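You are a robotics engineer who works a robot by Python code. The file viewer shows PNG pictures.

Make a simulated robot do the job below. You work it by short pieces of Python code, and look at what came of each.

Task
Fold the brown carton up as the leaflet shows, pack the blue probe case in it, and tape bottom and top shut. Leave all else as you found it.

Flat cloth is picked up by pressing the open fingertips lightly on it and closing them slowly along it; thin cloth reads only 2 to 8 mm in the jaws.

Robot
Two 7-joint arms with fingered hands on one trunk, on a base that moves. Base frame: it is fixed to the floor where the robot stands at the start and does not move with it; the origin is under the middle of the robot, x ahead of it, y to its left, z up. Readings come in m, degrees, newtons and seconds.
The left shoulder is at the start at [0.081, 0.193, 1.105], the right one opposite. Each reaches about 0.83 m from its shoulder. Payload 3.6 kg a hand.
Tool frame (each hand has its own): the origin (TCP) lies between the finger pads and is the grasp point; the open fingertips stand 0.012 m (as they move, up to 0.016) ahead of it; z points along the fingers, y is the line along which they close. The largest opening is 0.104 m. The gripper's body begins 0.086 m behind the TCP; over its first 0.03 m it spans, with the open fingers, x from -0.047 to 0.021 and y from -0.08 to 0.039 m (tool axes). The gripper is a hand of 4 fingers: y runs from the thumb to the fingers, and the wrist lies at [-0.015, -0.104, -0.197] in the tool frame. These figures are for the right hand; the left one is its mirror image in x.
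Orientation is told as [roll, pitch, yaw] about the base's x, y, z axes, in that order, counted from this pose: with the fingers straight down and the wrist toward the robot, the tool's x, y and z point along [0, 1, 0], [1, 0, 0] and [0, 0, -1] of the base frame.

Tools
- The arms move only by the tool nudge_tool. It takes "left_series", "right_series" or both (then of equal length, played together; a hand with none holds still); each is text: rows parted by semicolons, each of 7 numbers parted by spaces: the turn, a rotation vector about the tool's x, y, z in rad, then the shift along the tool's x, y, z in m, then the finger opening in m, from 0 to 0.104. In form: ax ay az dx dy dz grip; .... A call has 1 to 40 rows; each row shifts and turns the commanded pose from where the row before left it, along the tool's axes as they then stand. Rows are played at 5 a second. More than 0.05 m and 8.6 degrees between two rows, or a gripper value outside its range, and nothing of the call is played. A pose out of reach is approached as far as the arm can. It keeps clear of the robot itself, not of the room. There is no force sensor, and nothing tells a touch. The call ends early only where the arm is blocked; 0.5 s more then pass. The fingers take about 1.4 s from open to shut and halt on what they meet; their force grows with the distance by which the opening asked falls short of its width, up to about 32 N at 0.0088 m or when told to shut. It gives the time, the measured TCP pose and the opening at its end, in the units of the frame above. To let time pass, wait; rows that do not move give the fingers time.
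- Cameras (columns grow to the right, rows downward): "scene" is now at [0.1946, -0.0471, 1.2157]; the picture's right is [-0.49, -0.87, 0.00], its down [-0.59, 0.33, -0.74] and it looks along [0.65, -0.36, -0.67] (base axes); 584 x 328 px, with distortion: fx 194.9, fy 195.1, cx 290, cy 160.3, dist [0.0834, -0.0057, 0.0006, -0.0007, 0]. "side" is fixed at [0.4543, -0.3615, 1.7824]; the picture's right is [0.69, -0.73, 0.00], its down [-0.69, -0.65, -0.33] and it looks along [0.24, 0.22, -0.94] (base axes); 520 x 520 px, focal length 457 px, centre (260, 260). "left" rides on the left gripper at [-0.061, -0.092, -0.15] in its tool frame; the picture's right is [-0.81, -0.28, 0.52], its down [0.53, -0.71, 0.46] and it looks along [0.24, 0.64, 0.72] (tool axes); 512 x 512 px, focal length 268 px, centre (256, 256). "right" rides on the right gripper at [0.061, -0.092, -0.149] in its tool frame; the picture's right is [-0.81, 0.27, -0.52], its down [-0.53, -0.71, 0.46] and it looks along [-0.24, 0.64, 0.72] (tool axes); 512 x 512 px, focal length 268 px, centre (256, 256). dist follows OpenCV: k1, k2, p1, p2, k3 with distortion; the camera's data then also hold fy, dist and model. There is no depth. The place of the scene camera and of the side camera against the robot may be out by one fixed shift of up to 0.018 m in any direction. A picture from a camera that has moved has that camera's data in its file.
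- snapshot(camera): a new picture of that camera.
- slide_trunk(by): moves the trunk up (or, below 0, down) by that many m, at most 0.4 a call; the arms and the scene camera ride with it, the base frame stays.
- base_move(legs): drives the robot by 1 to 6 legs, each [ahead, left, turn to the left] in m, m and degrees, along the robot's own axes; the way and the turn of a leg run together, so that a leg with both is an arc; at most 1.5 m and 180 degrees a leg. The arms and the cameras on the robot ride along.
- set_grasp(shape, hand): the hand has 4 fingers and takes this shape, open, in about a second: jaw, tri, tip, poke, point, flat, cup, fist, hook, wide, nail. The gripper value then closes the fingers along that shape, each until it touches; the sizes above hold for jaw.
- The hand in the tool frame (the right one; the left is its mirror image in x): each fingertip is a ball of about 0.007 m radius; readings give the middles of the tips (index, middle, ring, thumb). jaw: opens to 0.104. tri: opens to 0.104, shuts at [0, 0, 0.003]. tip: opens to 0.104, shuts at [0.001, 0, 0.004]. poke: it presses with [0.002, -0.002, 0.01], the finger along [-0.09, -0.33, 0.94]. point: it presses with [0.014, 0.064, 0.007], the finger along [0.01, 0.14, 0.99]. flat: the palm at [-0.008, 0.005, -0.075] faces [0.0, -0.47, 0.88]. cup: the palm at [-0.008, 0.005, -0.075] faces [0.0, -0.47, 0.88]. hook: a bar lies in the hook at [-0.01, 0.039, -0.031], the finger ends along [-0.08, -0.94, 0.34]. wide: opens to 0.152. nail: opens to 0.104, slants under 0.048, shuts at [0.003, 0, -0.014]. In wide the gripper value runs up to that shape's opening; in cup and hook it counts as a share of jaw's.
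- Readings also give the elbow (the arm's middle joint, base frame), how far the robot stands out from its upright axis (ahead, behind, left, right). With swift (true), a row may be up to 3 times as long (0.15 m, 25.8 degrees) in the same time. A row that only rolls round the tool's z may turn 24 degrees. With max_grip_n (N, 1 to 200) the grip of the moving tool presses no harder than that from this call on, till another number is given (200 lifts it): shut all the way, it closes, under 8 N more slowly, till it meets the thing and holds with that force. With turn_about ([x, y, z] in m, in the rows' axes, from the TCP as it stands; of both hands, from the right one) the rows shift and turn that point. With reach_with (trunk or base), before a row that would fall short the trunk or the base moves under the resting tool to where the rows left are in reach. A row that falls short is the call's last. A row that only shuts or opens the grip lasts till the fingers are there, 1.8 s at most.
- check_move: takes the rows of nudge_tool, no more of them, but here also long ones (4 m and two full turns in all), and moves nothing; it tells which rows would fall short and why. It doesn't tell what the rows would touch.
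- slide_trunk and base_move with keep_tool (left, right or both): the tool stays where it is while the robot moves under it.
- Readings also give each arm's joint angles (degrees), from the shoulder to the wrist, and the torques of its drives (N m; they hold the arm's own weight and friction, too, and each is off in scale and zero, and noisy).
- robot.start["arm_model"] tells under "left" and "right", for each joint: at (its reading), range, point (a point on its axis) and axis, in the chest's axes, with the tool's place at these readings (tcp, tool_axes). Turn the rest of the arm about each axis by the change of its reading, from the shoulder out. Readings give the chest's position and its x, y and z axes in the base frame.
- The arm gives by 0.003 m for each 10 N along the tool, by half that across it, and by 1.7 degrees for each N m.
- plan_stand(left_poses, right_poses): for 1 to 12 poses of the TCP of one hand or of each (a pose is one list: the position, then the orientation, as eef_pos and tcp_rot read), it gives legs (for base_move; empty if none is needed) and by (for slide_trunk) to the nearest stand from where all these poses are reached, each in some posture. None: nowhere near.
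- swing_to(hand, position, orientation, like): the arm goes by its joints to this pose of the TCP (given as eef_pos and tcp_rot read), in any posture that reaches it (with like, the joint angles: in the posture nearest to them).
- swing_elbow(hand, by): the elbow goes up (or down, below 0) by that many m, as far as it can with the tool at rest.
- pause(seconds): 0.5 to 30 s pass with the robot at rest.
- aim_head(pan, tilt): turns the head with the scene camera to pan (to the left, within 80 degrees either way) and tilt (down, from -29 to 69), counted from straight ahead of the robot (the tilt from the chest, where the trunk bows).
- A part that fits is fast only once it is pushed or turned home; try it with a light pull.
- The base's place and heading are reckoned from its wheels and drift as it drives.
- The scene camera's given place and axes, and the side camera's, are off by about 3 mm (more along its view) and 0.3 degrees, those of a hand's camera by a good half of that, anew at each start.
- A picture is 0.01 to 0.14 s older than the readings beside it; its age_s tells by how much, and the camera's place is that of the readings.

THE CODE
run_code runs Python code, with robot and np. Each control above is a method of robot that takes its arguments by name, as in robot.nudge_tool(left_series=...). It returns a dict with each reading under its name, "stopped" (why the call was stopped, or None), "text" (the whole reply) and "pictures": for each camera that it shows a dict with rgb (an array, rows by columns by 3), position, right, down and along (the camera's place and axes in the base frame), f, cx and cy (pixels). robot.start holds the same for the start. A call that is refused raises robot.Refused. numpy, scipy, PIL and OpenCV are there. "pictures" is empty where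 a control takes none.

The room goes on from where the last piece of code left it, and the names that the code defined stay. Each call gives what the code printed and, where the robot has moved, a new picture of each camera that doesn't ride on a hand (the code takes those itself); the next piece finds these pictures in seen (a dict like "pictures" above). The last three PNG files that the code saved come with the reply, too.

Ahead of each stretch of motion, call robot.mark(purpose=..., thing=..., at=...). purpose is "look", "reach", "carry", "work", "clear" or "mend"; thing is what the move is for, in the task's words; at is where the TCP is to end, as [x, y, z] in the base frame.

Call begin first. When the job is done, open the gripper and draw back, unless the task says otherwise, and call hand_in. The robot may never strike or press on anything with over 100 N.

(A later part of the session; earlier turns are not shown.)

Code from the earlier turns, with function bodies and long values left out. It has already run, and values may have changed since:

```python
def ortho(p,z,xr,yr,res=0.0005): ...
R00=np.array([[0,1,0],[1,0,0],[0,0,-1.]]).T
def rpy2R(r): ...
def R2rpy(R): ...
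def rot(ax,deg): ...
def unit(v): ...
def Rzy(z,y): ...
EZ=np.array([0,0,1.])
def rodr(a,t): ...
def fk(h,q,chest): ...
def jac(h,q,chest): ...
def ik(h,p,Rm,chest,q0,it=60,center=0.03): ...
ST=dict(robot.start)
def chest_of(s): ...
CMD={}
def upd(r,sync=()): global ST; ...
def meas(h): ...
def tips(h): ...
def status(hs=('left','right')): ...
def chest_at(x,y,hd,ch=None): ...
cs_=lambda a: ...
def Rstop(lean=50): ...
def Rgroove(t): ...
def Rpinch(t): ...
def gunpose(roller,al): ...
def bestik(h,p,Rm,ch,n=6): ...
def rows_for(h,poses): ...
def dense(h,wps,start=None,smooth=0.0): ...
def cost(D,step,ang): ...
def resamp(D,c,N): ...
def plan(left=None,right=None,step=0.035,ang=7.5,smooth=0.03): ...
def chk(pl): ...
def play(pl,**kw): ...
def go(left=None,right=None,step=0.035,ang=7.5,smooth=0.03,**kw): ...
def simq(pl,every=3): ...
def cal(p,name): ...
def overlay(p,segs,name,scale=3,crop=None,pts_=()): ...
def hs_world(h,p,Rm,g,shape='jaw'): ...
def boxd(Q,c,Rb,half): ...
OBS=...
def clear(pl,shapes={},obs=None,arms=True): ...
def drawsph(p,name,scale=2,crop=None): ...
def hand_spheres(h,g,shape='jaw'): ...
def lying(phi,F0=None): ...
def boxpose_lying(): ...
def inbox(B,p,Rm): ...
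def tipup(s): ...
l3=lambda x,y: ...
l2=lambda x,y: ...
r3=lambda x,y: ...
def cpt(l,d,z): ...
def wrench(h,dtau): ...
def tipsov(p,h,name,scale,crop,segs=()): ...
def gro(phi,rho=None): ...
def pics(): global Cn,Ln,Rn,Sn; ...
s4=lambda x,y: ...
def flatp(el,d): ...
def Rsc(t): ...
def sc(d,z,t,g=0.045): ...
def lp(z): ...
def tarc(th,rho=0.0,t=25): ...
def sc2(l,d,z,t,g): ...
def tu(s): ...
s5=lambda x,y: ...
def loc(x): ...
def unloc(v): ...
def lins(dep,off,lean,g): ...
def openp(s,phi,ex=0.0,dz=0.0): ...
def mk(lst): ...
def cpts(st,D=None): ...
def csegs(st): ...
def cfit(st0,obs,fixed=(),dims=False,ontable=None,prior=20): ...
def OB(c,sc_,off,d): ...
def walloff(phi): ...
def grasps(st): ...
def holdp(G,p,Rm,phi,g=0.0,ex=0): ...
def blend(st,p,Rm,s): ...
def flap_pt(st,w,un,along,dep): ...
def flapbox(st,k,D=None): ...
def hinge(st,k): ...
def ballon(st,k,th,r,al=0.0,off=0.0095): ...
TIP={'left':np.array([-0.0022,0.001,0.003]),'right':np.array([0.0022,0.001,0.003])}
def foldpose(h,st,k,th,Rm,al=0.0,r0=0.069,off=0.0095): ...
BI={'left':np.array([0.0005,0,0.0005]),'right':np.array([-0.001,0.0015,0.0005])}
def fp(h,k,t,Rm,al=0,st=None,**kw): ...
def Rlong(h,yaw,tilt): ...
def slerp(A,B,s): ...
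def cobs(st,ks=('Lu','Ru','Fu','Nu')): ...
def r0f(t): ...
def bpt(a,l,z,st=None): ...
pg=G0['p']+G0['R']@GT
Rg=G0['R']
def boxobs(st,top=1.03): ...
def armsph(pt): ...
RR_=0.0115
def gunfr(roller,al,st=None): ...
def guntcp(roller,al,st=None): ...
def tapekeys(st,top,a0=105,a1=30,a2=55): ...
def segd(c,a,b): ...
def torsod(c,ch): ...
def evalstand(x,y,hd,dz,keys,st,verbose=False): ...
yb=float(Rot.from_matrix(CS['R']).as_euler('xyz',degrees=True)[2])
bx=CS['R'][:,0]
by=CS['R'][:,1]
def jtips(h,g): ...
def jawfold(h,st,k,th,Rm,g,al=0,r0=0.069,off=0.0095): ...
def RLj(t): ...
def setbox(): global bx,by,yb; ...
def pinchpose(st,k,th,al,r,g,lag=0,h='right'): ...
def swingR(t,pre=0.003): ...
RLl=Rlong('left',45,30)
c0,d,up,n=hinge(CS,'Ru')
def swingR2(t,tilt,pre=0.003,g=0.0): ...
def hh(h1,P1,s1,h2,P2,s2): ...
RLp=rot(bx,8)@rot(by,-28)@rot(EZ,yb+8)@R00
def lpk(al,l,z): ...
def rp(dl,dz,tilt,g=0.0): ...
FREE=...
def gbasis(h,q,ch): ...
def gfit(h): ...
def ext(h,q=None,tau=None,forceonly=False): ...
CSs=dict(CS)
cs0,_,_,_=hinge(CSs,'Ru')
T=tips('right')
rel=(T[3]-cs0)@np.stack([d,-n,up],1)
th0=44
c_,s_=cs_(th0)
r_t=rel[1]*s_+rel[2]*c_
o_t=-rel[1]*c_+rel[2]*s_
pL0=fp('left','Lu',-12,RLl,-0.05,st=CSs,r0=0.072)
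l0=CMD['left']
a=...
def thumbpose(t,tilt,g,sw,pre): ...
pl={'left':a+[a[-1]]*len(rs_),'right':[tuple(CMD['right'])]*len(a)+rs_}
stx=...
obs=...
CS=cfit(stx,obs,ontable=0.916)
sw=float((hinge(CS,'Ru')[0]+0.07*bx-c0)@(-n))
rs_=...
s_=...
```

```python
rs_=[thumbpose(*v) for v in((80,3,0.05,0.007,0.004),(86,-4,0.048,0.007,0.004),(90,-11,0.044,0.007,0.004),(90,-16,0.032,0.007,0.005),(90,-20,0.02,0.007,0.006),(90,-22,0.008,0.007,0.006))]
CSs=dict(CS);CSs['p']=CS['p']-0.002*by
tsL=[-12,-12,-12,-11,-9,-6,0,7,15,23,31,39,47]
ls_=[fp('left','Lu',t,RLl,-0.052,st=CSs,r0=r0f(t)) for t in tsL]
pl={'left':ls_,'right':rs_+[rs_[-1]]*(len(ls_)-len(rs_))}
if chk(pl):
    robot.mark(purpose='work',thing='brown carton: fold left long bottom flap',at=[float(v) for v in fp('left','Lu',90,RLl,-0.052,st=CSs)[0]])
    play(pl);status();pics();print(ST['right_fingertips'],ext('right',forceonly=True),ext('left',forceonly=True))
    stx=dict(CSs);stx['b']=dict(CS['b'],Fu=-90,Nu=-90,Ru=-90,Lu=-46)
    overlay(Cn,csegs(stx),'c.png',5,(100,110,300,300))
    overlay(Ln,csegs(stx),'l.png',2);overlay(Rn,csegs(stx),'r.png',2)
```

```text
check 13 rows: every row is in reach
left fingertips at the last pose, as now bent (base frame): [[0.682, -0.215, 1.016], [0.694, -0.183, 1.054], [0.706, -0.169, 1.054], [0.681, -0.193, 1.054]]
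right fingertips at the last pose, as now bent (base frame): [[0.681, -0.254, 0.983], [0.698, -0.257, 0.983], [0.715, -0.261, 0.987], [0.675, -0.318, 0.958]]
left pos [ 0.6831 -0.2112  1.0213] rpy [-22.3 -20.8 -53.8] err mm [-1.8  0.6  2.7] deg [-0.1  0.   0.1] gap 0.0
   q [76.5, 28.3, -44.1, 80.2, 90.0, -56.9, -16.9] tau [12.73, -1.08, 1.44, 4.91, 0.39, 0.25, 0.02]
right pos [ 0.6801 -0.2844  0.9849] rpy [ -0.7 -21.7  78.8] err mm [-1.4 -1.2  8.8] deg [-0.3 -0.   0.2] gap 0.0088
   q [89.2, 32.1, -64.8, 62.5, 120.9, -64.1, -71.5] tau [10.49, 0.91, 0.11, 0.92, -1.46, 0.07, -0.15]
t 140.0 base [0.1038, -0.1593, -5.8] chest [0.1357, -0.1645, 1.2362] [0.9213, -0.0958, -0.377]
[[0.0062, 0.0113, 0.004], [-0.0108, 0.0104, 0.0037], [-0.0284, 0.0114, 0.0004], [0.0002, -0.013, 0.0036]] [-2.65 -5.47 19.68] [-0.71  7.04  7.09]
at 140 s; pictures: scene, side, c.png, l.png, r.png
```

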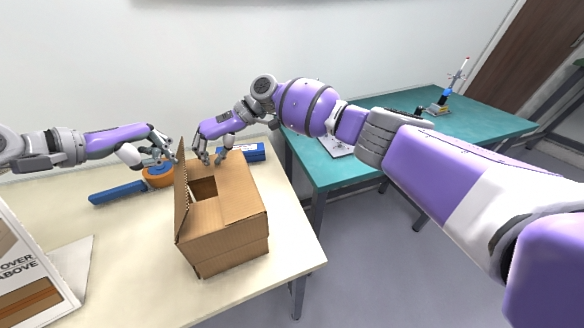

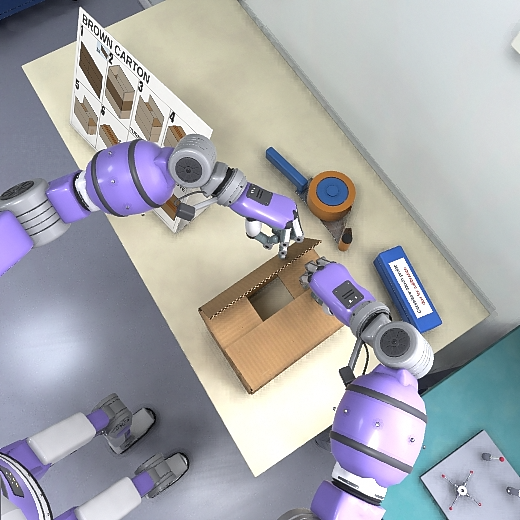

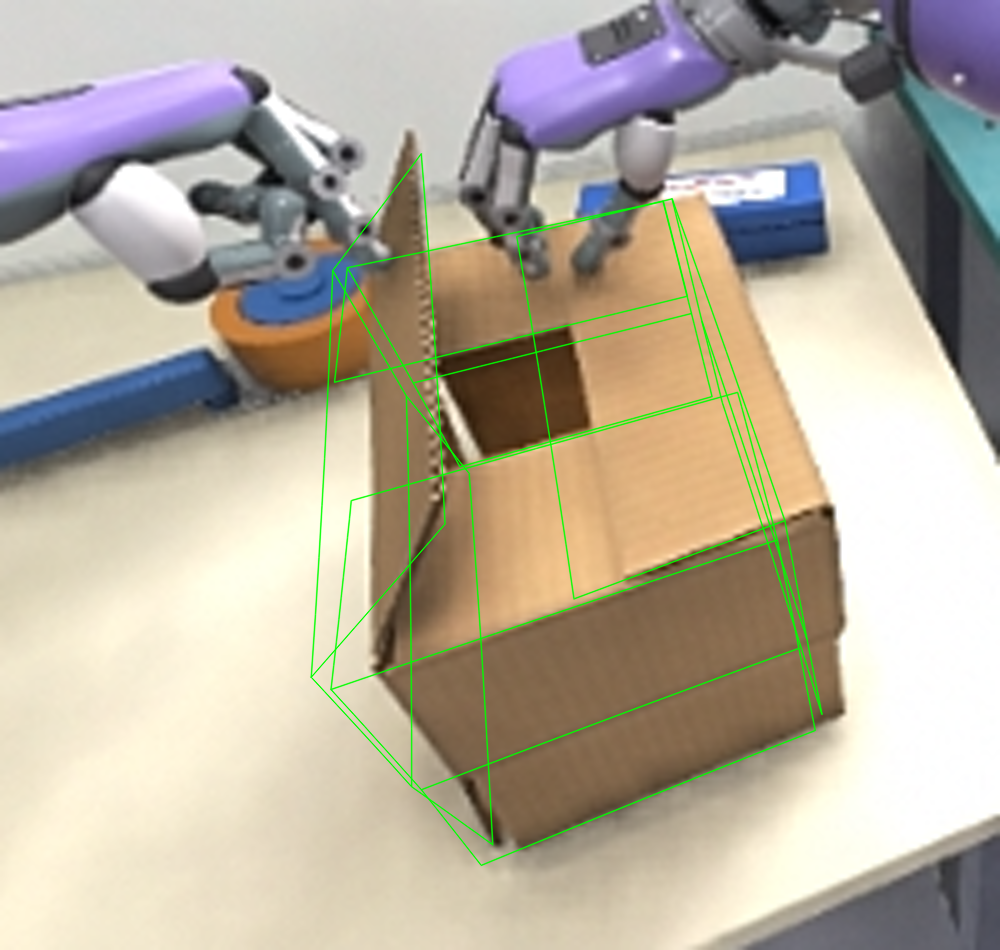

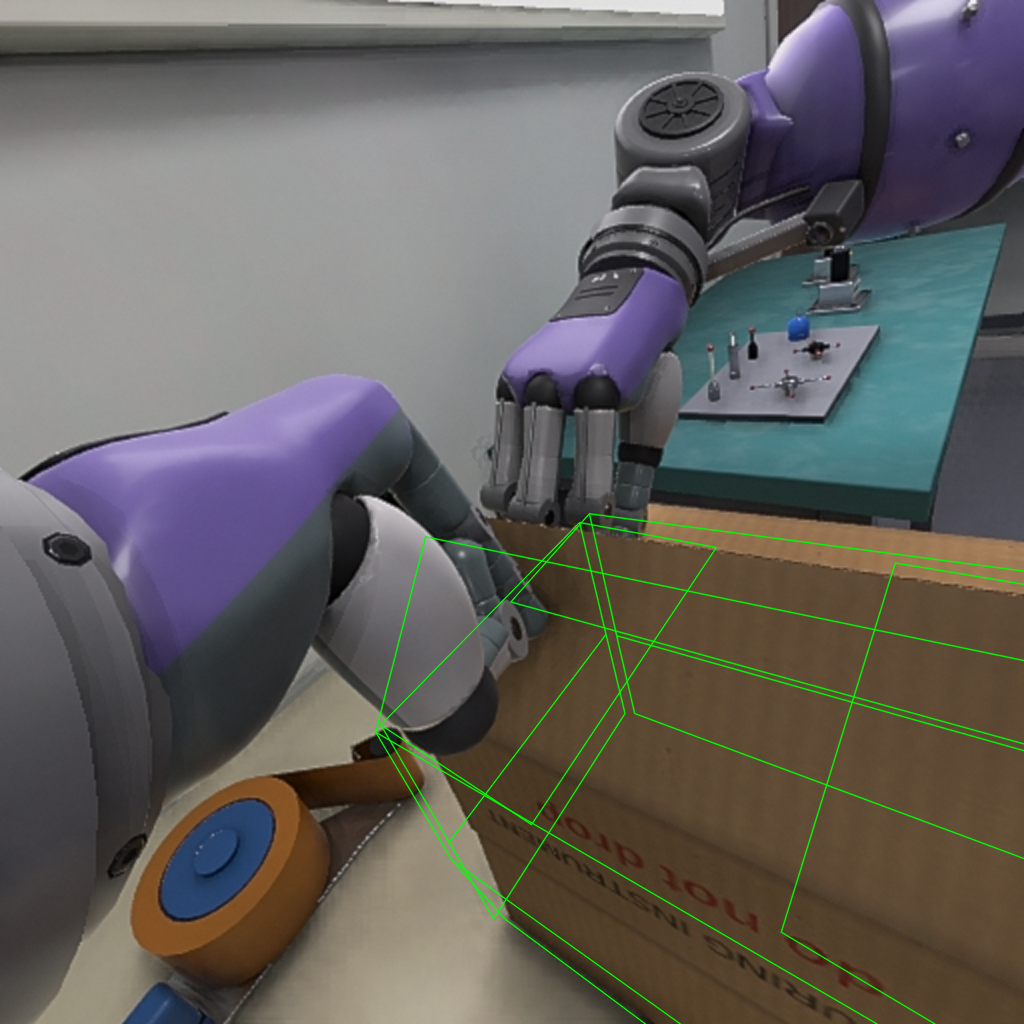

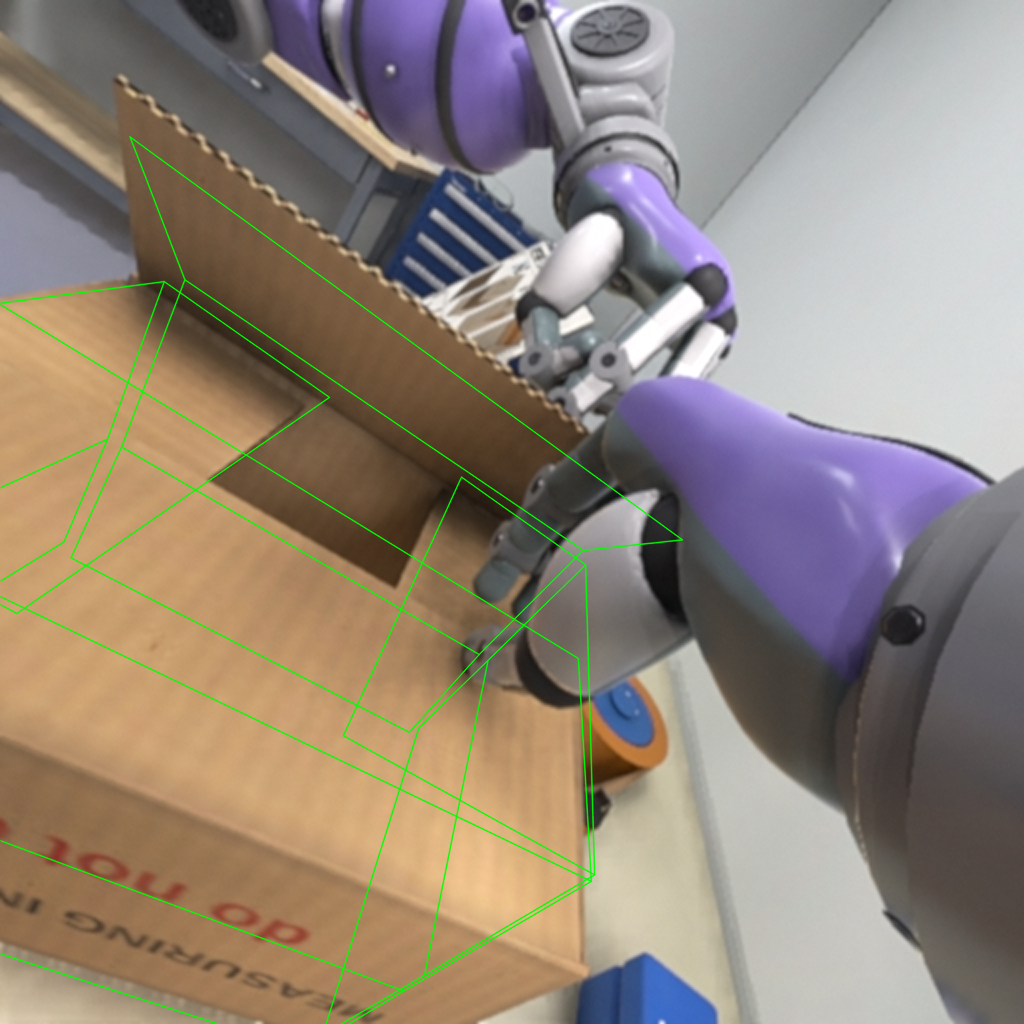

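```python
obs=OB(Cn,5,(100,110),dict(Lu0=(410,130),Lu1=(441,498),Luh1=(376,668),Ruh0=(830,510),Ru0=(623,580),Ruh1=(705,196)))\
+OB(Rn,2,(0,0),dict(Ruh1=(588,972),Lu1=(118,77),Luh1=(137,275),Nu0=(305,403),Fu1=(447,487)))+OB(Sn,1,(0,0),dict(Lu0=(321,240),Lu1=(211,317),Ruh0=(251,394),Luh1=(198,309)))
st0=dict(stx);st0['p']=stx['p']-0.02*by
CS=cfit(st0,obs,ontable=0.915);setbox();CS['R']=rot(EZ,yb)
overlay(Cn,csegs(CS),'c.png',5,(100,110,300,300));overlay(Rn,csegs(CS),'r.png',2)
print((tips('right')-CS['p'])@CS['R']);c1,d1,up1,n1=hinge(CS,'Lu');rl=(tips('left')[0]-c1)@np.stack([d1,-n1,up1],1);print('left tip',rl,np.hypot(*rl[1:]),np.degrees(np.arctan2(rl[1],rl[2])))
```

```text
p [ 0.6121 -0.2667  0.916 ] loc [ 0.0128 -0.0054  0.916 ] rpy [  0.1   0.1 -11. ] phi 87.2 {'Ru': -87.2, 'Rd': 0.5, 'Fu': -89.4, 'Fd': -0.2, 'Lu': -30.0, 'Ld': -6.2, 'Nu': -89.1, 'Nd': 2.2}
res px [('Ruh1', 4.3), ('Lu1', 2.8), ('Luh1', 3.5), ('Lu0', 1.9), ('Lu1', 4.7), ('Ruh0', 2.0)] rms 2.28 lowest 0.7796
[[ 0.064   0.0076  0.0693]
 [ 0.081   0.0065  0.0695]
 [ 0.0985  0.006   0.0731]
 [ 0.0699 -0.0152  0.0608]]
left tip [-0.0511  0.0176  0.0516] 0.05449023177450021 18.82321504653935
at 140 s; pictures: c.png, r.png
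```

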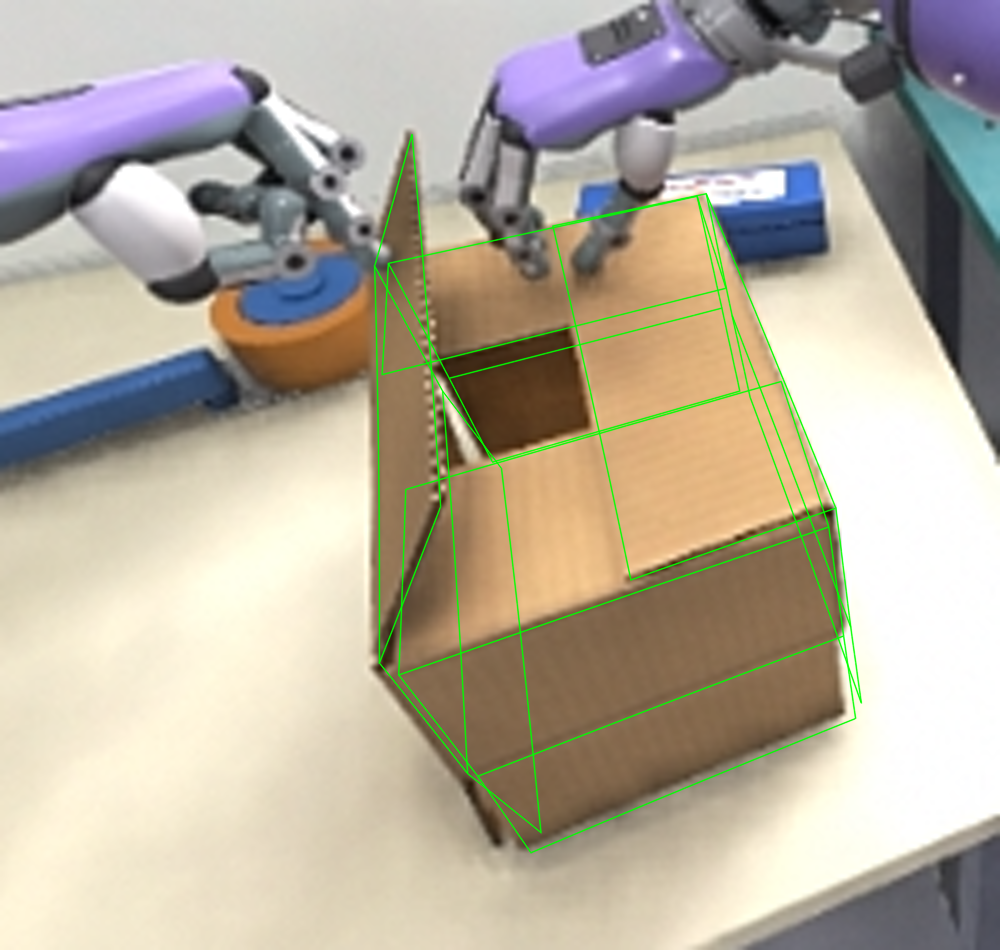

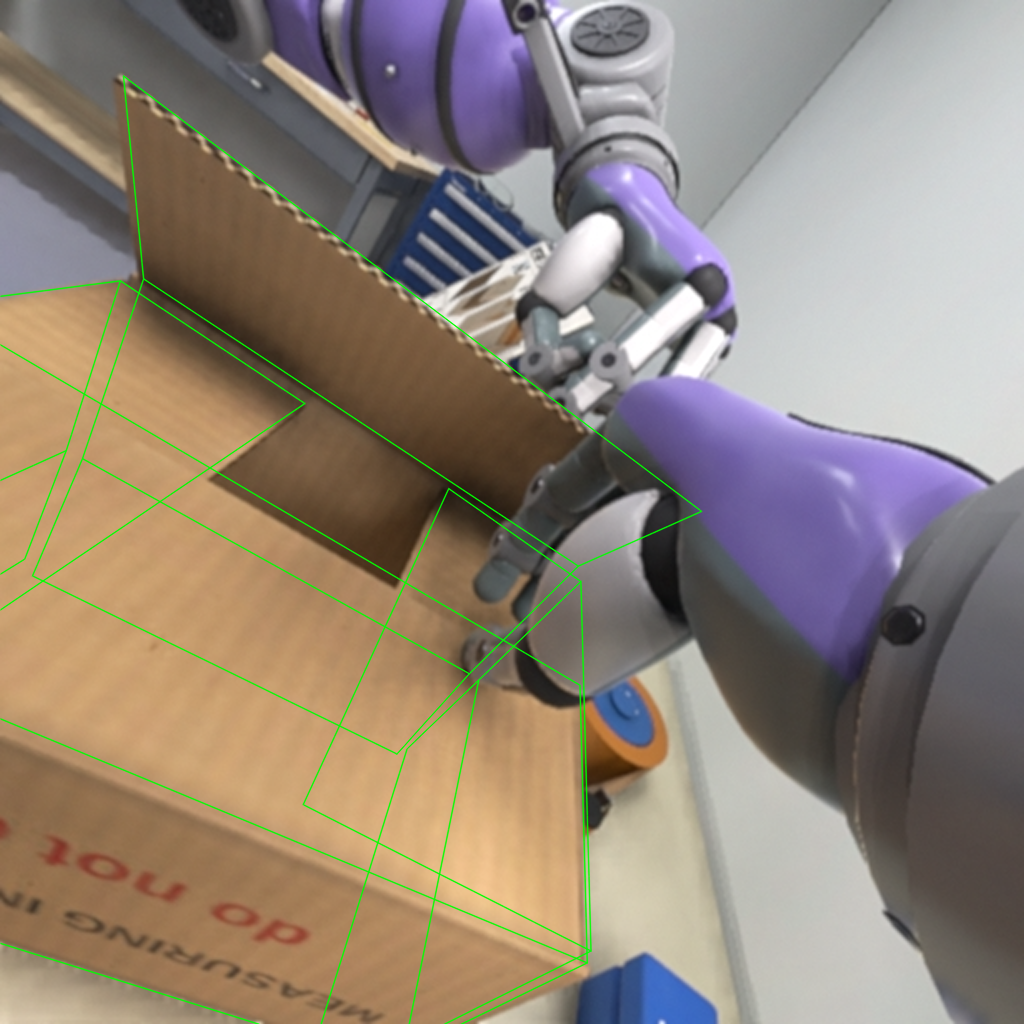

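```python
ballR=CMD['right'][0]+CMD['right'][1]@[0,-(0.008/2+0.0075),0.0025];Rbase=rot(EZ,yb+90)@R00
def rth(tilt,g,dl=0,dz=0):
    Rm=rot(bx,-tilt)@Rbase;return (ballR+dl*by+dz*EZ-Rm@[0,-(g/2+0.0075),0.0025],Rm,g)
def lf(t,dz=0):
    r=0.0535-0.008*np.radians(t-30);return (ballon(CS,'Lu',t,r,-0.051,0.0085)-RLl@TIP['left']-BI['left']-dz*EZ,RLl,0)
print(lf(30,0.002)[0],CMD['left'][0])
tsL=[33,39,46,53,60,66,72,78,84,89,90,90]
rs_=[rth(-29,0.005,-0.001),rth(-35,0.003,-0.002),rth(-41,0.003,-0.003),rth(-43,0.003,-0.003),rth(-43,0.003,-0.003),rth(-43,0.003,-0.004,0.003),rth(-41,0.003,-0.008,0.018),rth(-38,0.003,-0.018,0.038),rth(-34,0.003,-0.032,0.058),rth(-30,0.003,-0.046,0.076),rth(-26,0.003,-0.058,0.092),rth(-23,0.003,-0.066,0.104)]
ls_=[lf(t,0.002) for t in tsL]
for t,P_,Q_ in zip(tsL,ls_,rs_):
    s_=dict(CS);s_['b']=dict(CS['b'],Lu=-t);c,r=hs_world('right',Q_[0]+[0,0,0.006],*Q_[1:],'jaw')
    print(t,'hands %.3f'%hh('left',P_,'poke','right',Q_,'jaw'),'flap-right hand %.3f'%(boxd(c,*flapbox(s_,'Lu'))-r).min())
pl={'left':ls_,'right':rs_};simq(pl,4)
```

```text
[ 0.6798 -0.2102  1.017 ] [ 0.6849 -0.2118  1.0186]
33 hands 0.038 flap-right hand 0.023
39 hands 0.040 flap-right hand 0.023
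46 hands 0.042 flap-right hand 0.023
53 hands 0.038 flap-right hand 0.016
60 hands 0.035 flap-right hand 0.009
66 hands 0.032 flap-right hand 0.008
72 hands 0.033 flap-right hand 0.008
78 hands 0.040 flap-right hand 0.034
84 hands 0.053 flap-right hand 0.064
89 hands 0.073 flap-right hand 0.092
90 hands 0.090 flap-right hand 0.112
90 hands 0.102 flap-right hand 0.125
left 0 [ 0.679 -0.213  1.016] e 0.000 m 51 [ 75.  28. -44.  81.  89. -57. -16.] el [0.43 0.13 1.08] wr [ 0.66 -0.03  1.14]
left 4 [ 0.676 -0.229  0.998] e 0.000 m 49 [ 74.  26. -44.  81.  86. -55. -17.] el [0.42 0.12 1.06] wr [ 0.65 -0.05  1.13]
left 8 [ 0.675 -0.235  0.98 ] e 0.000 m 47 [ 72.  24. -43.  79.  85. -55. -18.] el [0.42 0.11 1.05] wr [ 0.65 -0.05  1.11]
left 11 [ 0.675 -0.235  0.975] e 0.000 m 47 [ 71.  24. -43.  79.  85. -55. -19.] el [0.42 0.11 1.05] wr [ 0.65 -0.05  1.1 ]
right 0 [ 0.681 -0.286  0.977] e 0.000 m 44 [ 82.  29. -53.  58. 120. -69. -77.] el [ 0.37 -0.52  1.1 ] wr [ 0.66 -0.47  1.1 ]
right 4 [ 0.68  -0.291  0.977] e 0.000 m 34 [ 72.  21. -26.  50. 112. -81. -85.] el [ 0.37 -0.48  1.06] wr [ 0.65 -0.5   1.05]
right 8 [ 0.675 -0.318  1.035] e 0.000 m 31 [ 76.  26. -26.  60. 105. -84. -71.] el [ 0.37 -0.51  1.08] wr [ 0.65 -0.51  1.14]
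right 11 [ 0.668 -0.35   1.079] e 0.000 m 28 [ 86.  31. -34.  63. 104. -87. -62.] el [ 0.38 -0.53  1.13] wr [ 0.65 -0.52  1.22]
at 140 s; pictures: none, as the robot has not moved
```

```python
ls_=[(p+0.004*bx,Rm,g) for p,Rm,g in ls_];pl={'left':ls_,'right':rs_}
if chk(pl):
    play(pl);status();pics();print(ext('right',forceonly=True),ext('left',forceonly=True))
    stx=dict(CS);stx['b']=dict(CS['b'],Fu=-90,Nu=-90,Ru=-45,Lu=-90)
    overlay(Sn,csegs(stx),'s.png',4,(150,180,380,410))
    overlay(Ln,csegs(stx),'l.png',2);overlay(Rn,csegs(stx),'r.png',2)
```

```text
check 12 rows: every row is in reach
left fingertips at the last pose, as now bent (base frame): [[0.673, -0.237, 0.972], [0.688, -0.208, 1.01], [0.7, -0.194, 1.01], [0.675, -0.217, 1.01]]
right fingertips at the last pose, as now bent (base frame): [[0.665, -0.34, 1.079], [0.681, -0.343, 1.079], [0.698, -0.348, 1.082], [0.666, -0.364, 1.07]]
left pos [ 0.6781 -0.2365  0.9736] rpy [-22.3 -20.5 -53.9] err mm [-0.7 -0.3 -1.3] deg [0.1 0.2 0. ] gap 0.0
   q [72.6, 24.9, -45.9, 78.1, 87.2, -52.6, -19.3] tau [15.31, 1.05, 4.33, 5.62, 0.6, 0.48, 0.08]
right pos [ 0.6683 -0.3515  1.078 ] rpy [  0.  -23.2  79.3] err mm [-0.1 -1.1 -1.3] deg [ 0.2 -0.   0.3] gap 0.0036
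   q [96.9, 39.3, -61.5, 62.8, 125.9, -75.7, -68.5] tau [19.36, 2.03, 7.8, 1.38, 0.97, 0.41, 0.17]
t 143.0 base [0.1039, -0.1593, -5.8] chest [0.1367, -0.1658, 1.2363] [0.9206, -0.0956, -0.3787]
[-0.02 -0.24  0.05] [0.08 0.52 0.59]
at 143 s; pictures: scene, side, s.png, l.png, r.png
```

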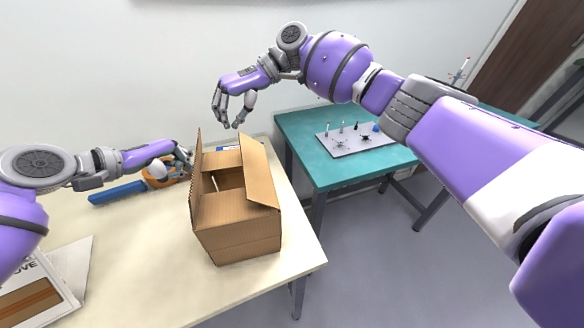

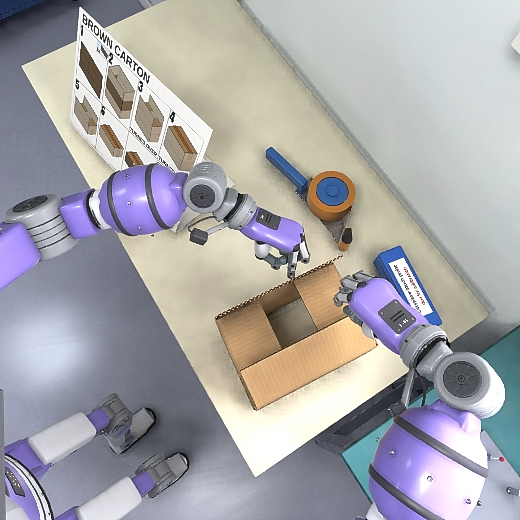

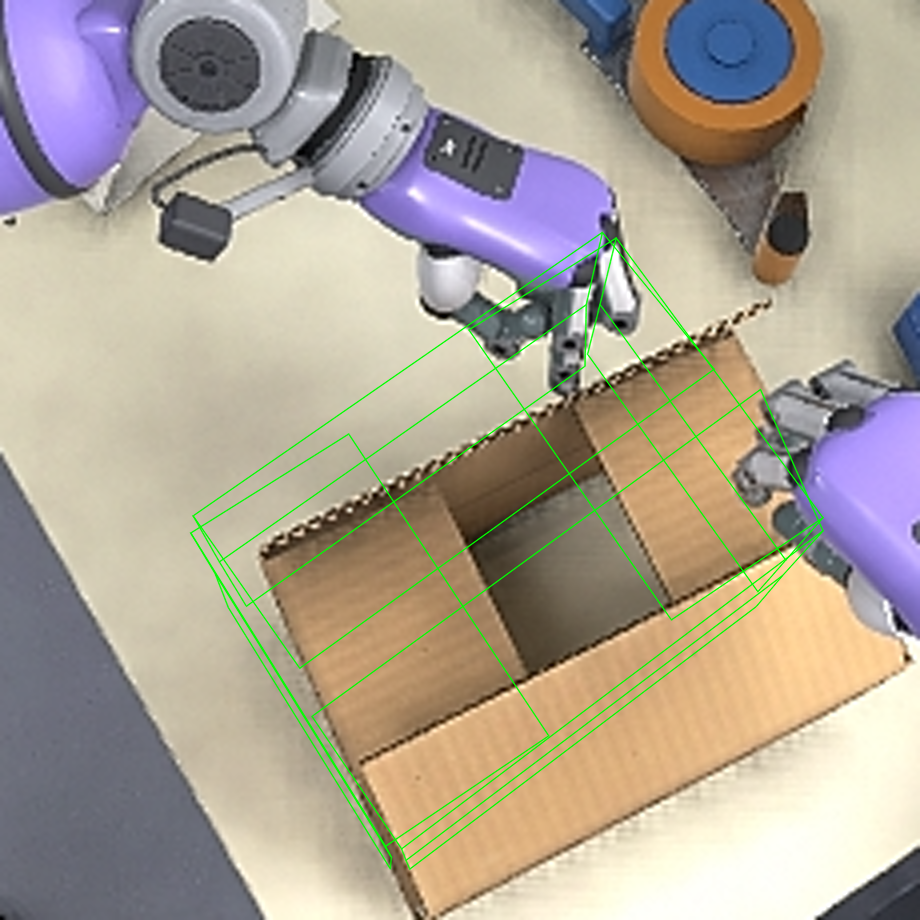

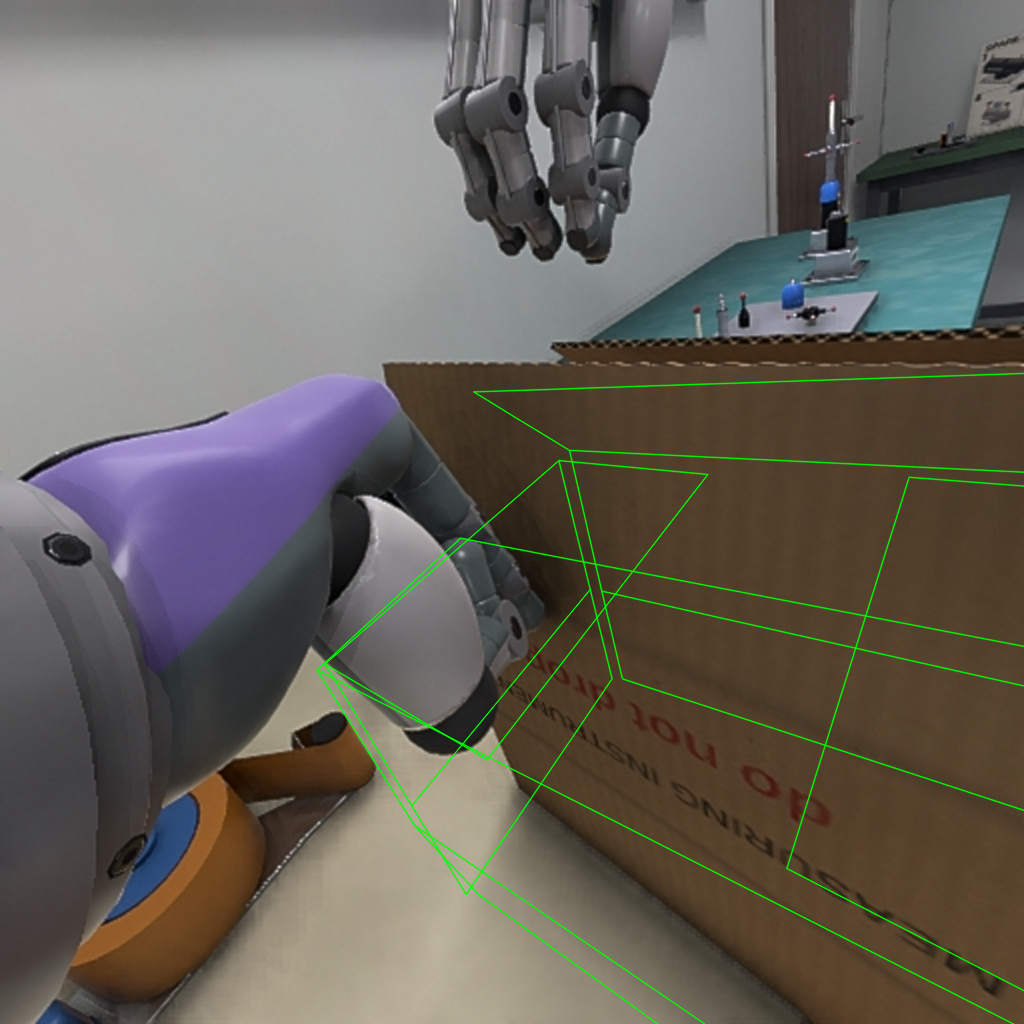

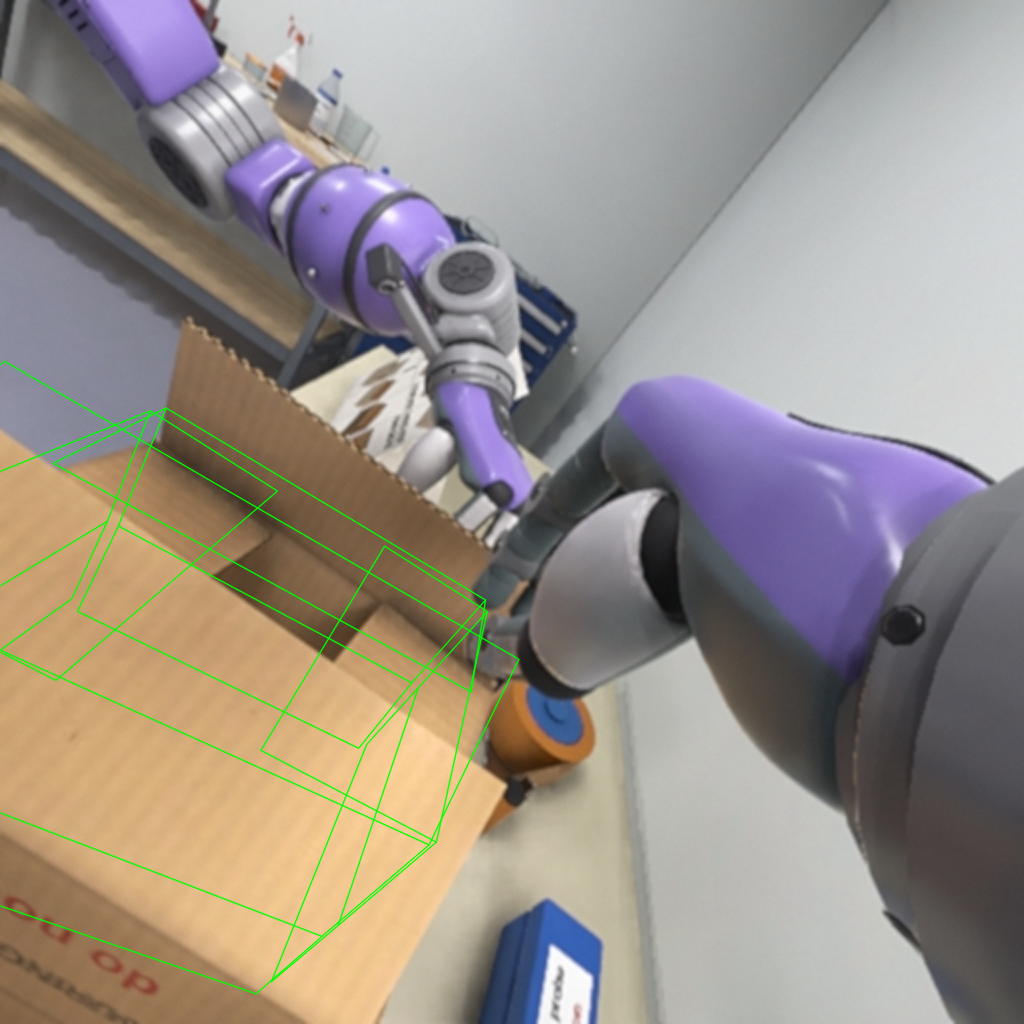

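```python
FREE['right'].append((ST['right_joint angles'],ST['right_joint torques']))
obs=OB(Sn,4,(150,180),dict(Lu0=(772,300),Ru0=(361,763),Ruh0=(425,915),Ruh1=(908,657),Fuh1=(728,335),Nuh0=(262,556)))\
+OB(Ln,2,(0,0),dict(Lu0=(385,365),Ru1=(553,344),Ld0=(518,787)))\
+OB(Rn,2,(0,0),dict(Lu1=(186,317),Ru1=(507,786),Nu0=(272,535),Fu1=(383,604),Luh1=(160,442)))
st0=dict(stx);st0['p']=stx['p']-0.055*by;st0['R']=rot(EZ,-19);st0['b']=dict(stx['b'],Lu=-18,Ld=-2)
CS=cfit(st0,obs,ontable=0.916);setbox();CS['R']=rot(EZ,yb)
overlay(Cn,csegs(CS),'c.png',5,(140,110,340,300));overlay(Rn,csegs(CS),'r.png',2);overlay(Ln,csegs(CS),'l.png',2)
```

```text
p [ 0.6068 -0.315   0.9166] loc [ 0.0125 -0.054   0.9166] rpy [ -0.   -0.  -20.4] phi 88.6 {'Ru': -47.2, 'Rd': 0.5, 'Fu': -86.7, 'Fd': -0.2, 'Lu': -13.3, 'Ld': -0.4, 'Nu': -88.7, 'Nd': 2.2}
res px [('Ruh1', 1.9), ('Nuh0', 2.0), ('Ru1', 1.6), ('Ru1', 1.7)] rms 1.26 lowest 0.7806
at 143 s; pictures: c.png, r.png, l.png
```

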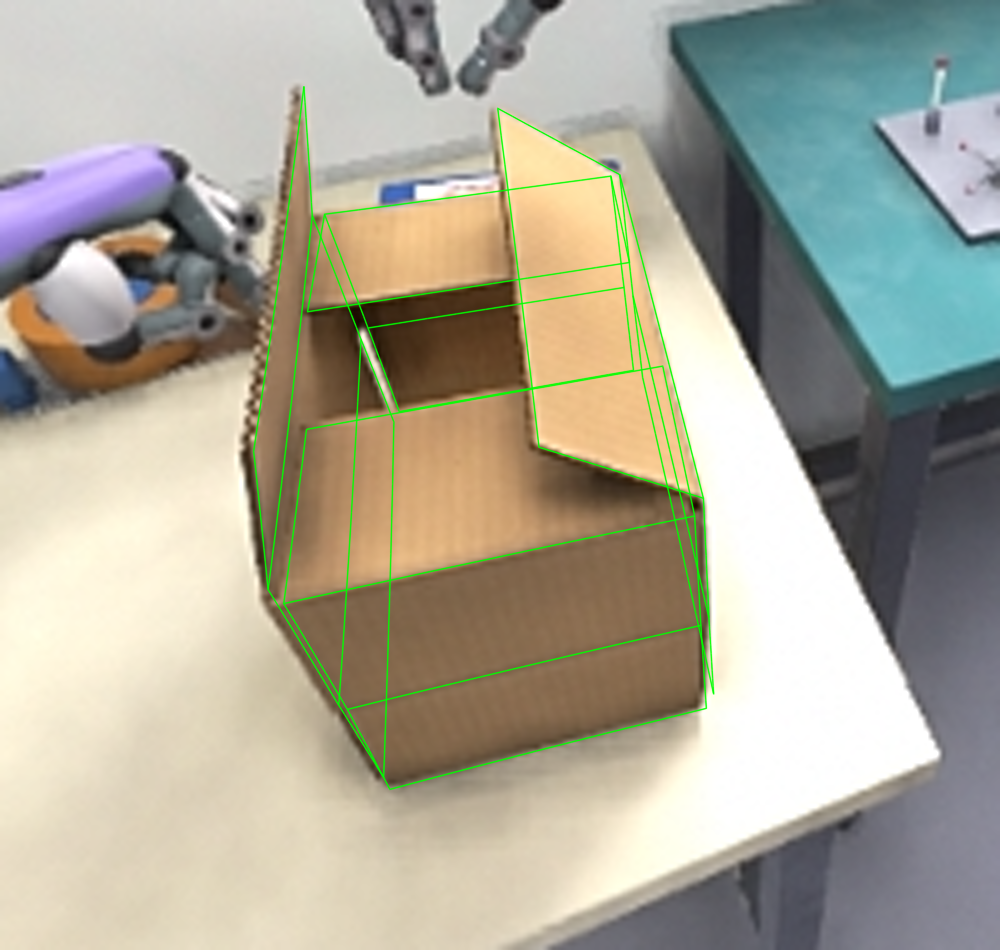

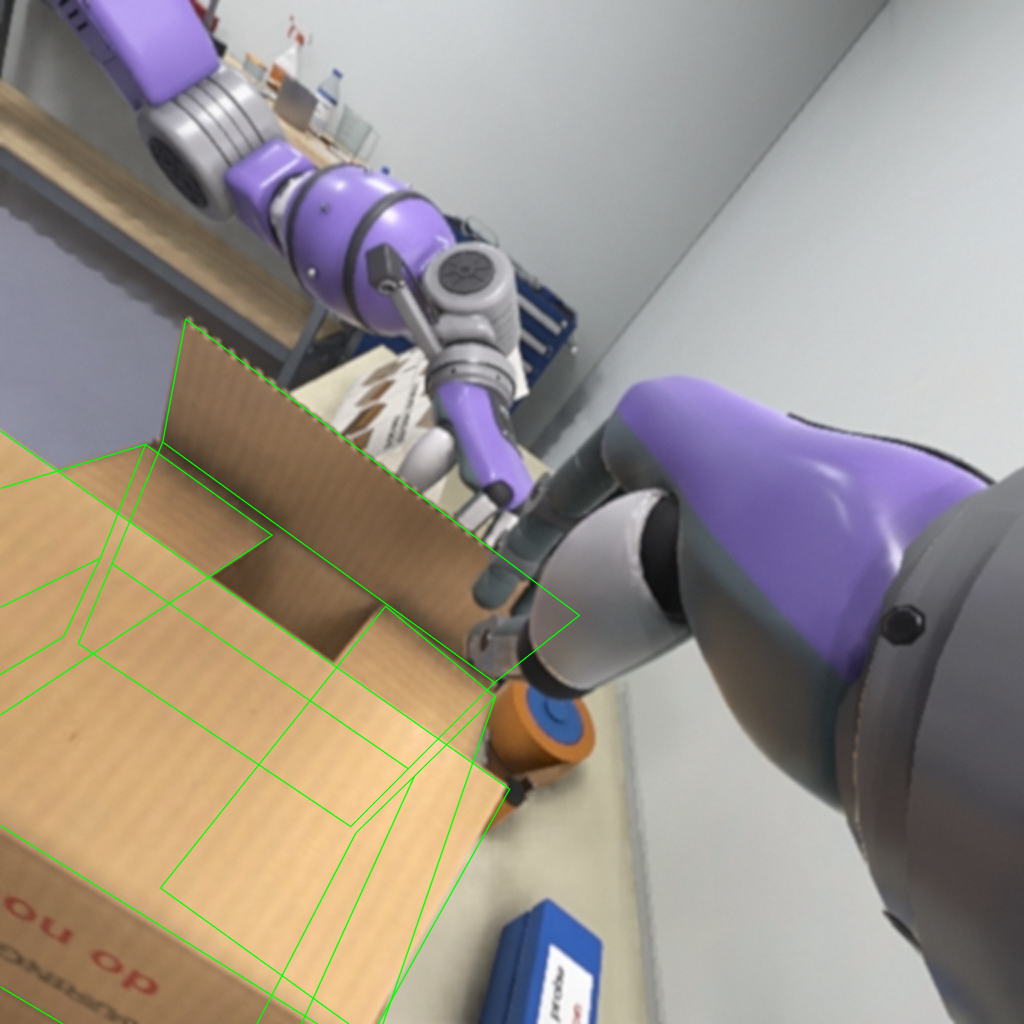

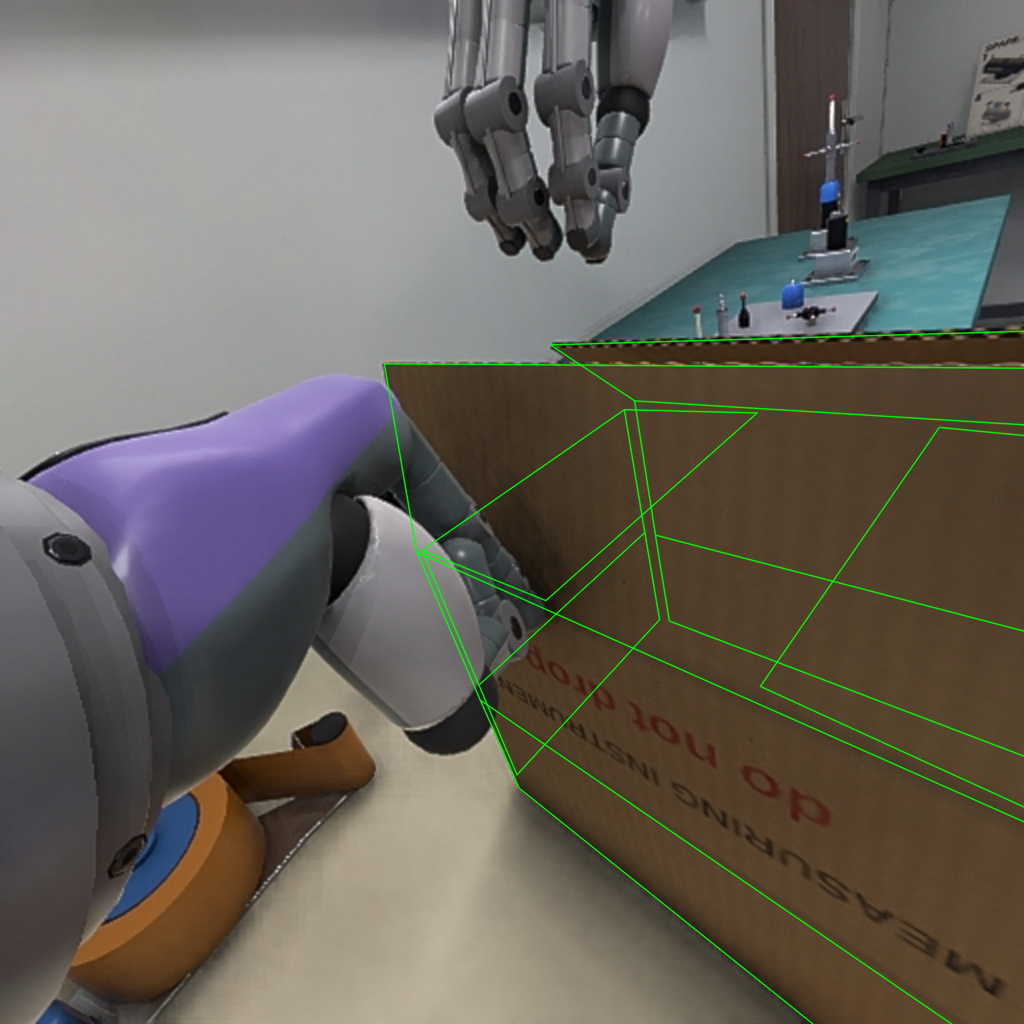

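```python
CS['p'][2]=0.916
keys=tapekeys(CS,0.970)
RLs=rot(EZ,yb-90)@R00
fb=[flapbox(CS,k) for k in('Lu','Ru')]+[boxobs(CS,0.97)]
def evalall(x,y,hd,dz,verbose=False):
    ch=chest_at(x,y,hd);ch=(ch[0],ch[1]+[0,0,dz])
    q,e,m,pt=ik('right',pg,Rg,ch,np.array([80,10,-65,50,35,-50,45.]),50);c,r=armsph(pt)
    cb=min((boxd(c,*o)-r).min() for o in fb)
    ql,el,ml,ptl=ik('left',bpt(-0.04,0,0.975),RLs,ch,np.array([78,29,-53,88,94,-66,-45.]),40);c,r=armsph(ptl)
    cl=(boxd(c,*OBS['leaflet'])-r).min()
    E,M,D=evalstand(x,y,hd,dz,keys,CS,verbose)
    if verbose:print('pick',q.round(),pt[3].round(2),'left',ql.round(),ptl[3].round(2))
    return e,q[3],m,cb,el,ml,cl,E,M,D
out=[]
for dz in (0,-0.05):
 for hd in (-25,-18,-10):
  for x in (0.24,0.27,0.30):
    for y in (-0.04,0.0,0.04,0.08):
        out.append((evalall(x,y,hd,dz),(x,y,hd,dz)))
print('e elbow m boxclr | el ml leaflet | E M torso')
for o in sorted([o for o in out if o[0][0]<0.001 and o[0][7]<0.003 and o[0][1]>22 and o[0][4]<0.001],key=lambda o:-o[0][8])[:25]:print(np.round(o[0],3),o[1])
```

```text
e elbow m boxclr | el ml leaflet | E M torso
[ 0.    30.238  8.15   0.02   0.    22.258  0.07   0.    12.96   0.258] (0.27, 0.08, -25, -0.05)
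[ 0.    22.181 10.72   0.039  0.    14.332  0.129  0.    12.608  0.26 ] (0.24, 0.08, -18, -0.05)
[ 0.    28.862 17.301  0.018  0.    11.64   0.152  0.    11.183  0.23 ] (0.24, 0.04, -10, 0)
[ 0.    36.185  7.998  0.006  0.    28.022  0.047  0.    11.145  0.229] (0.3, 0.04, -25, 0)
[ 0.    30.833 11.578  0.017  0.    20.848  0.089  0.    10.962  0.227] (0.27, 0.04, -18, 0)
[ 0.    47.12  28.655 -0.018  0.     2.95   0.165  0.    10.383  0.266] (0.24, 0.08, -10, -0.05)
[ 0.    48.243 21.931 -0.021  0.    14.041  0.107  0.    10.092  0.263] (0.27, 0.08, -18, -0.05)
[ 0.    34.485 23.487  0.019  0.     2.64   0.175  0.     9.601  0.27 ] (0.24, 0.08, -10, 0)
[ 0.    36.119 17.123  0.014  0.    13.906  0.12   0.     9.48   0.267] (0.27, 0.08, -18, 0)
[ 0.    51.424 17.356 -0.027  0.    21.068  0.05   0.     9.269  0.264] (0.3, 0.08, -25, -0.05)
[ 0.    40.475 13.787  0.009  0.    21.139  0.065  0.     8.859  0.268] (0.3, 0.08, -25, 0)
[ 0.    50.081 26.514 -0.029  0.    11.602  0.127  0.     8.319  0.229] (0.27, 0.04, -10, 0)
[ 0.    51.014 20.026 -0.032  0.    19.854  0.067  0.     8.136  0.231] (0.3, 0.04, -18, 0)
[ 0.    53.121 31.607 -0.022  0.     3.182  0.15   0.     6.892  0.269] (0.27, 0.08, -10, 0)
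[ 0.    54.053 25.131 -0.025  0.    13.108  0.101  0.     6.764  0.271] (0.3, 0.08, -18, 0)
[ 0.    61.763 35.003 -0.047  0.     3.377  0.14   0.     6.038  0.266] (0.27, 0.08, -10, -0.05)
[ 0.    59.161 30.001 -0.055  0.    11.681  0.118  0.     6.03   0.226] (0.27, 0.04, -10, -0.05)
[ 0.    59.953 23.221 -0.057  0.    19.662  0.053  0.     5.846  0.229] (0.3, 0.04, -18, -0.05)
[ 0.    62.572 28.24  -0.048  0.    13.187  0.09   0.     5.736  0.268] (0.3, 0.08, -18, -0.05)
[ 0.    48.29  12.673 -0.033  0.    27.865  0.032  0.     5.485  0.225] (0.3, 0.04, -25, -0.05)
[ 0.    45.056 20.587 -0.029  0.    18.567  0.1    0.     5.384  0.189] (0.27, 0.0, -10, 0)
[ 0.    43.613 23.397 -0.026  0.    11.801  0.141  0.     5.263  0.226] (0.24, 0.04, -10, -0.05)
[ 0.    22.869  0.857  0.021  0.    29.303  0.051  0.     5.247  0.219] (0.27, 0.04, -25, -0.05)
[ 0.    46.04  14.589 -0.023  0.    26.743  0.052  0.     5.243  0.192] (0.3, 0.0, -18, 0)
[ 0.    44.772 16.824 -0.029  0.    20.732  0.074  0.     5.027  0.223] (0.27, 0.04, -18, -0.05)
at 143 s; pictures: none, as the robot has not moved
```

```python
def tapekeys(st,top,a0=94,a1=32,a2=55):
    e=0.122+RR_
    return [(bpt(e,0,top-0.052,st),a0),(bpt(e,0,top,st),a0),(bpt(0.12,0,top+RR_,st),a0),(bpt(0,0,top+RR_,st),85),(bpt(-0.07,0,top+RR_,st),62),(bpt(-0.12,0,top+RR_,st),42),(bpt(-e,0,top,st),38),(bpt(-e,0,top-0.055,st),a1),(bpt(-e,0,top-0.055,st),a2)]
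keys=tapekeys(CS,0.970);out=[]
for dz in (0.04,0,-0.05):
 for rh in (-10,0,10,20):
  for a_ in (-0.56,-0.53,-0.50,-0.47):
    for l_ in (0.08,0.13,0.18,0.23):
        b=bpt(a_,l_,0);ch=chest_at(b[0],b[1],yb+rh);ch=(ch[0],ch[1]+[0,0,dz])
        ql,el,ml,ptl=ik('left',bpt(-0.04,0,0.975),RLs,ch,np.array([78,29,-53,88,94,-66,-45.]),30)
        if el>0.001 or ml<10:continue
        out.append((evalstand(b[0],b[1],yb+rh,dz,keys,CS)+(ml,),(a_,l_,rh,dz),b[:2].round(3)))
for o in sorted([o for o in out if o[0][0]<0.002],key=lambda o:-min(o[0][1],o[0][3]))[:14]:print(np.round(o[0],3),o[1],o[2])
```

```text
[ 0.    18.283  0.249 23.336] (-0.53, 0.18, 0, 0.04) [0.173 0.038]
[ 0.    16.367  0.247 32.497] (-0.47, 0.23, -10, 0) [0.246 0.064]
[ 0.    16.245  0.228 39.484] (-0.5, 0.18, -10, 0.04) [0.201 0.028]
[ 0.    15.67   0.265 17.477] (-0.5, 0.23, 0, 0) [0.218 0.075]
[ 0.    15.143  0.231 26.104] (-0.5, 0.18, 0, 0.04) [0.201 0.028]
[ 0.    15.093  0.269 15.545] (-0.53, 0.23, 0, -0.05) [0.19  0.085]
[ 0.    15.024  0.255 32.195] (-0.47, 0.23, -10, 0.04) [0.246 0.064]
[ 0.    14.601  0.212 40.897] (-0.47, 0.18, -10, 0.04) [0.229 0.018]
[ 0.    14.381  0.247 31.29 ] (-0.5, 0.23, -10, -0.05) [0.218 0.075]
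[ 0.    14.254  0.272 17.067] (-0.5, 0.23, 0, 0.04) [0.218 0.075]
[ 0.    13.97   0.252 19.551] (-0.47, 0.23, 0, 0) [0.246 0.064]
[ 0.    13.628  0.242 13.697] (-0.56, 0.13, 10, 0.04) [0.127 0.002]
[ 0.    14.216  0.234 13.271] (-0.5, 0.18, 10, 0.04) [0.201 0.028]
[ 0.    12.805  0.239 23.886] (-0.53, 0.18, 0, 0) [0.173 0.038]
at 143 s; pictures: none, as the robot has not moved
```

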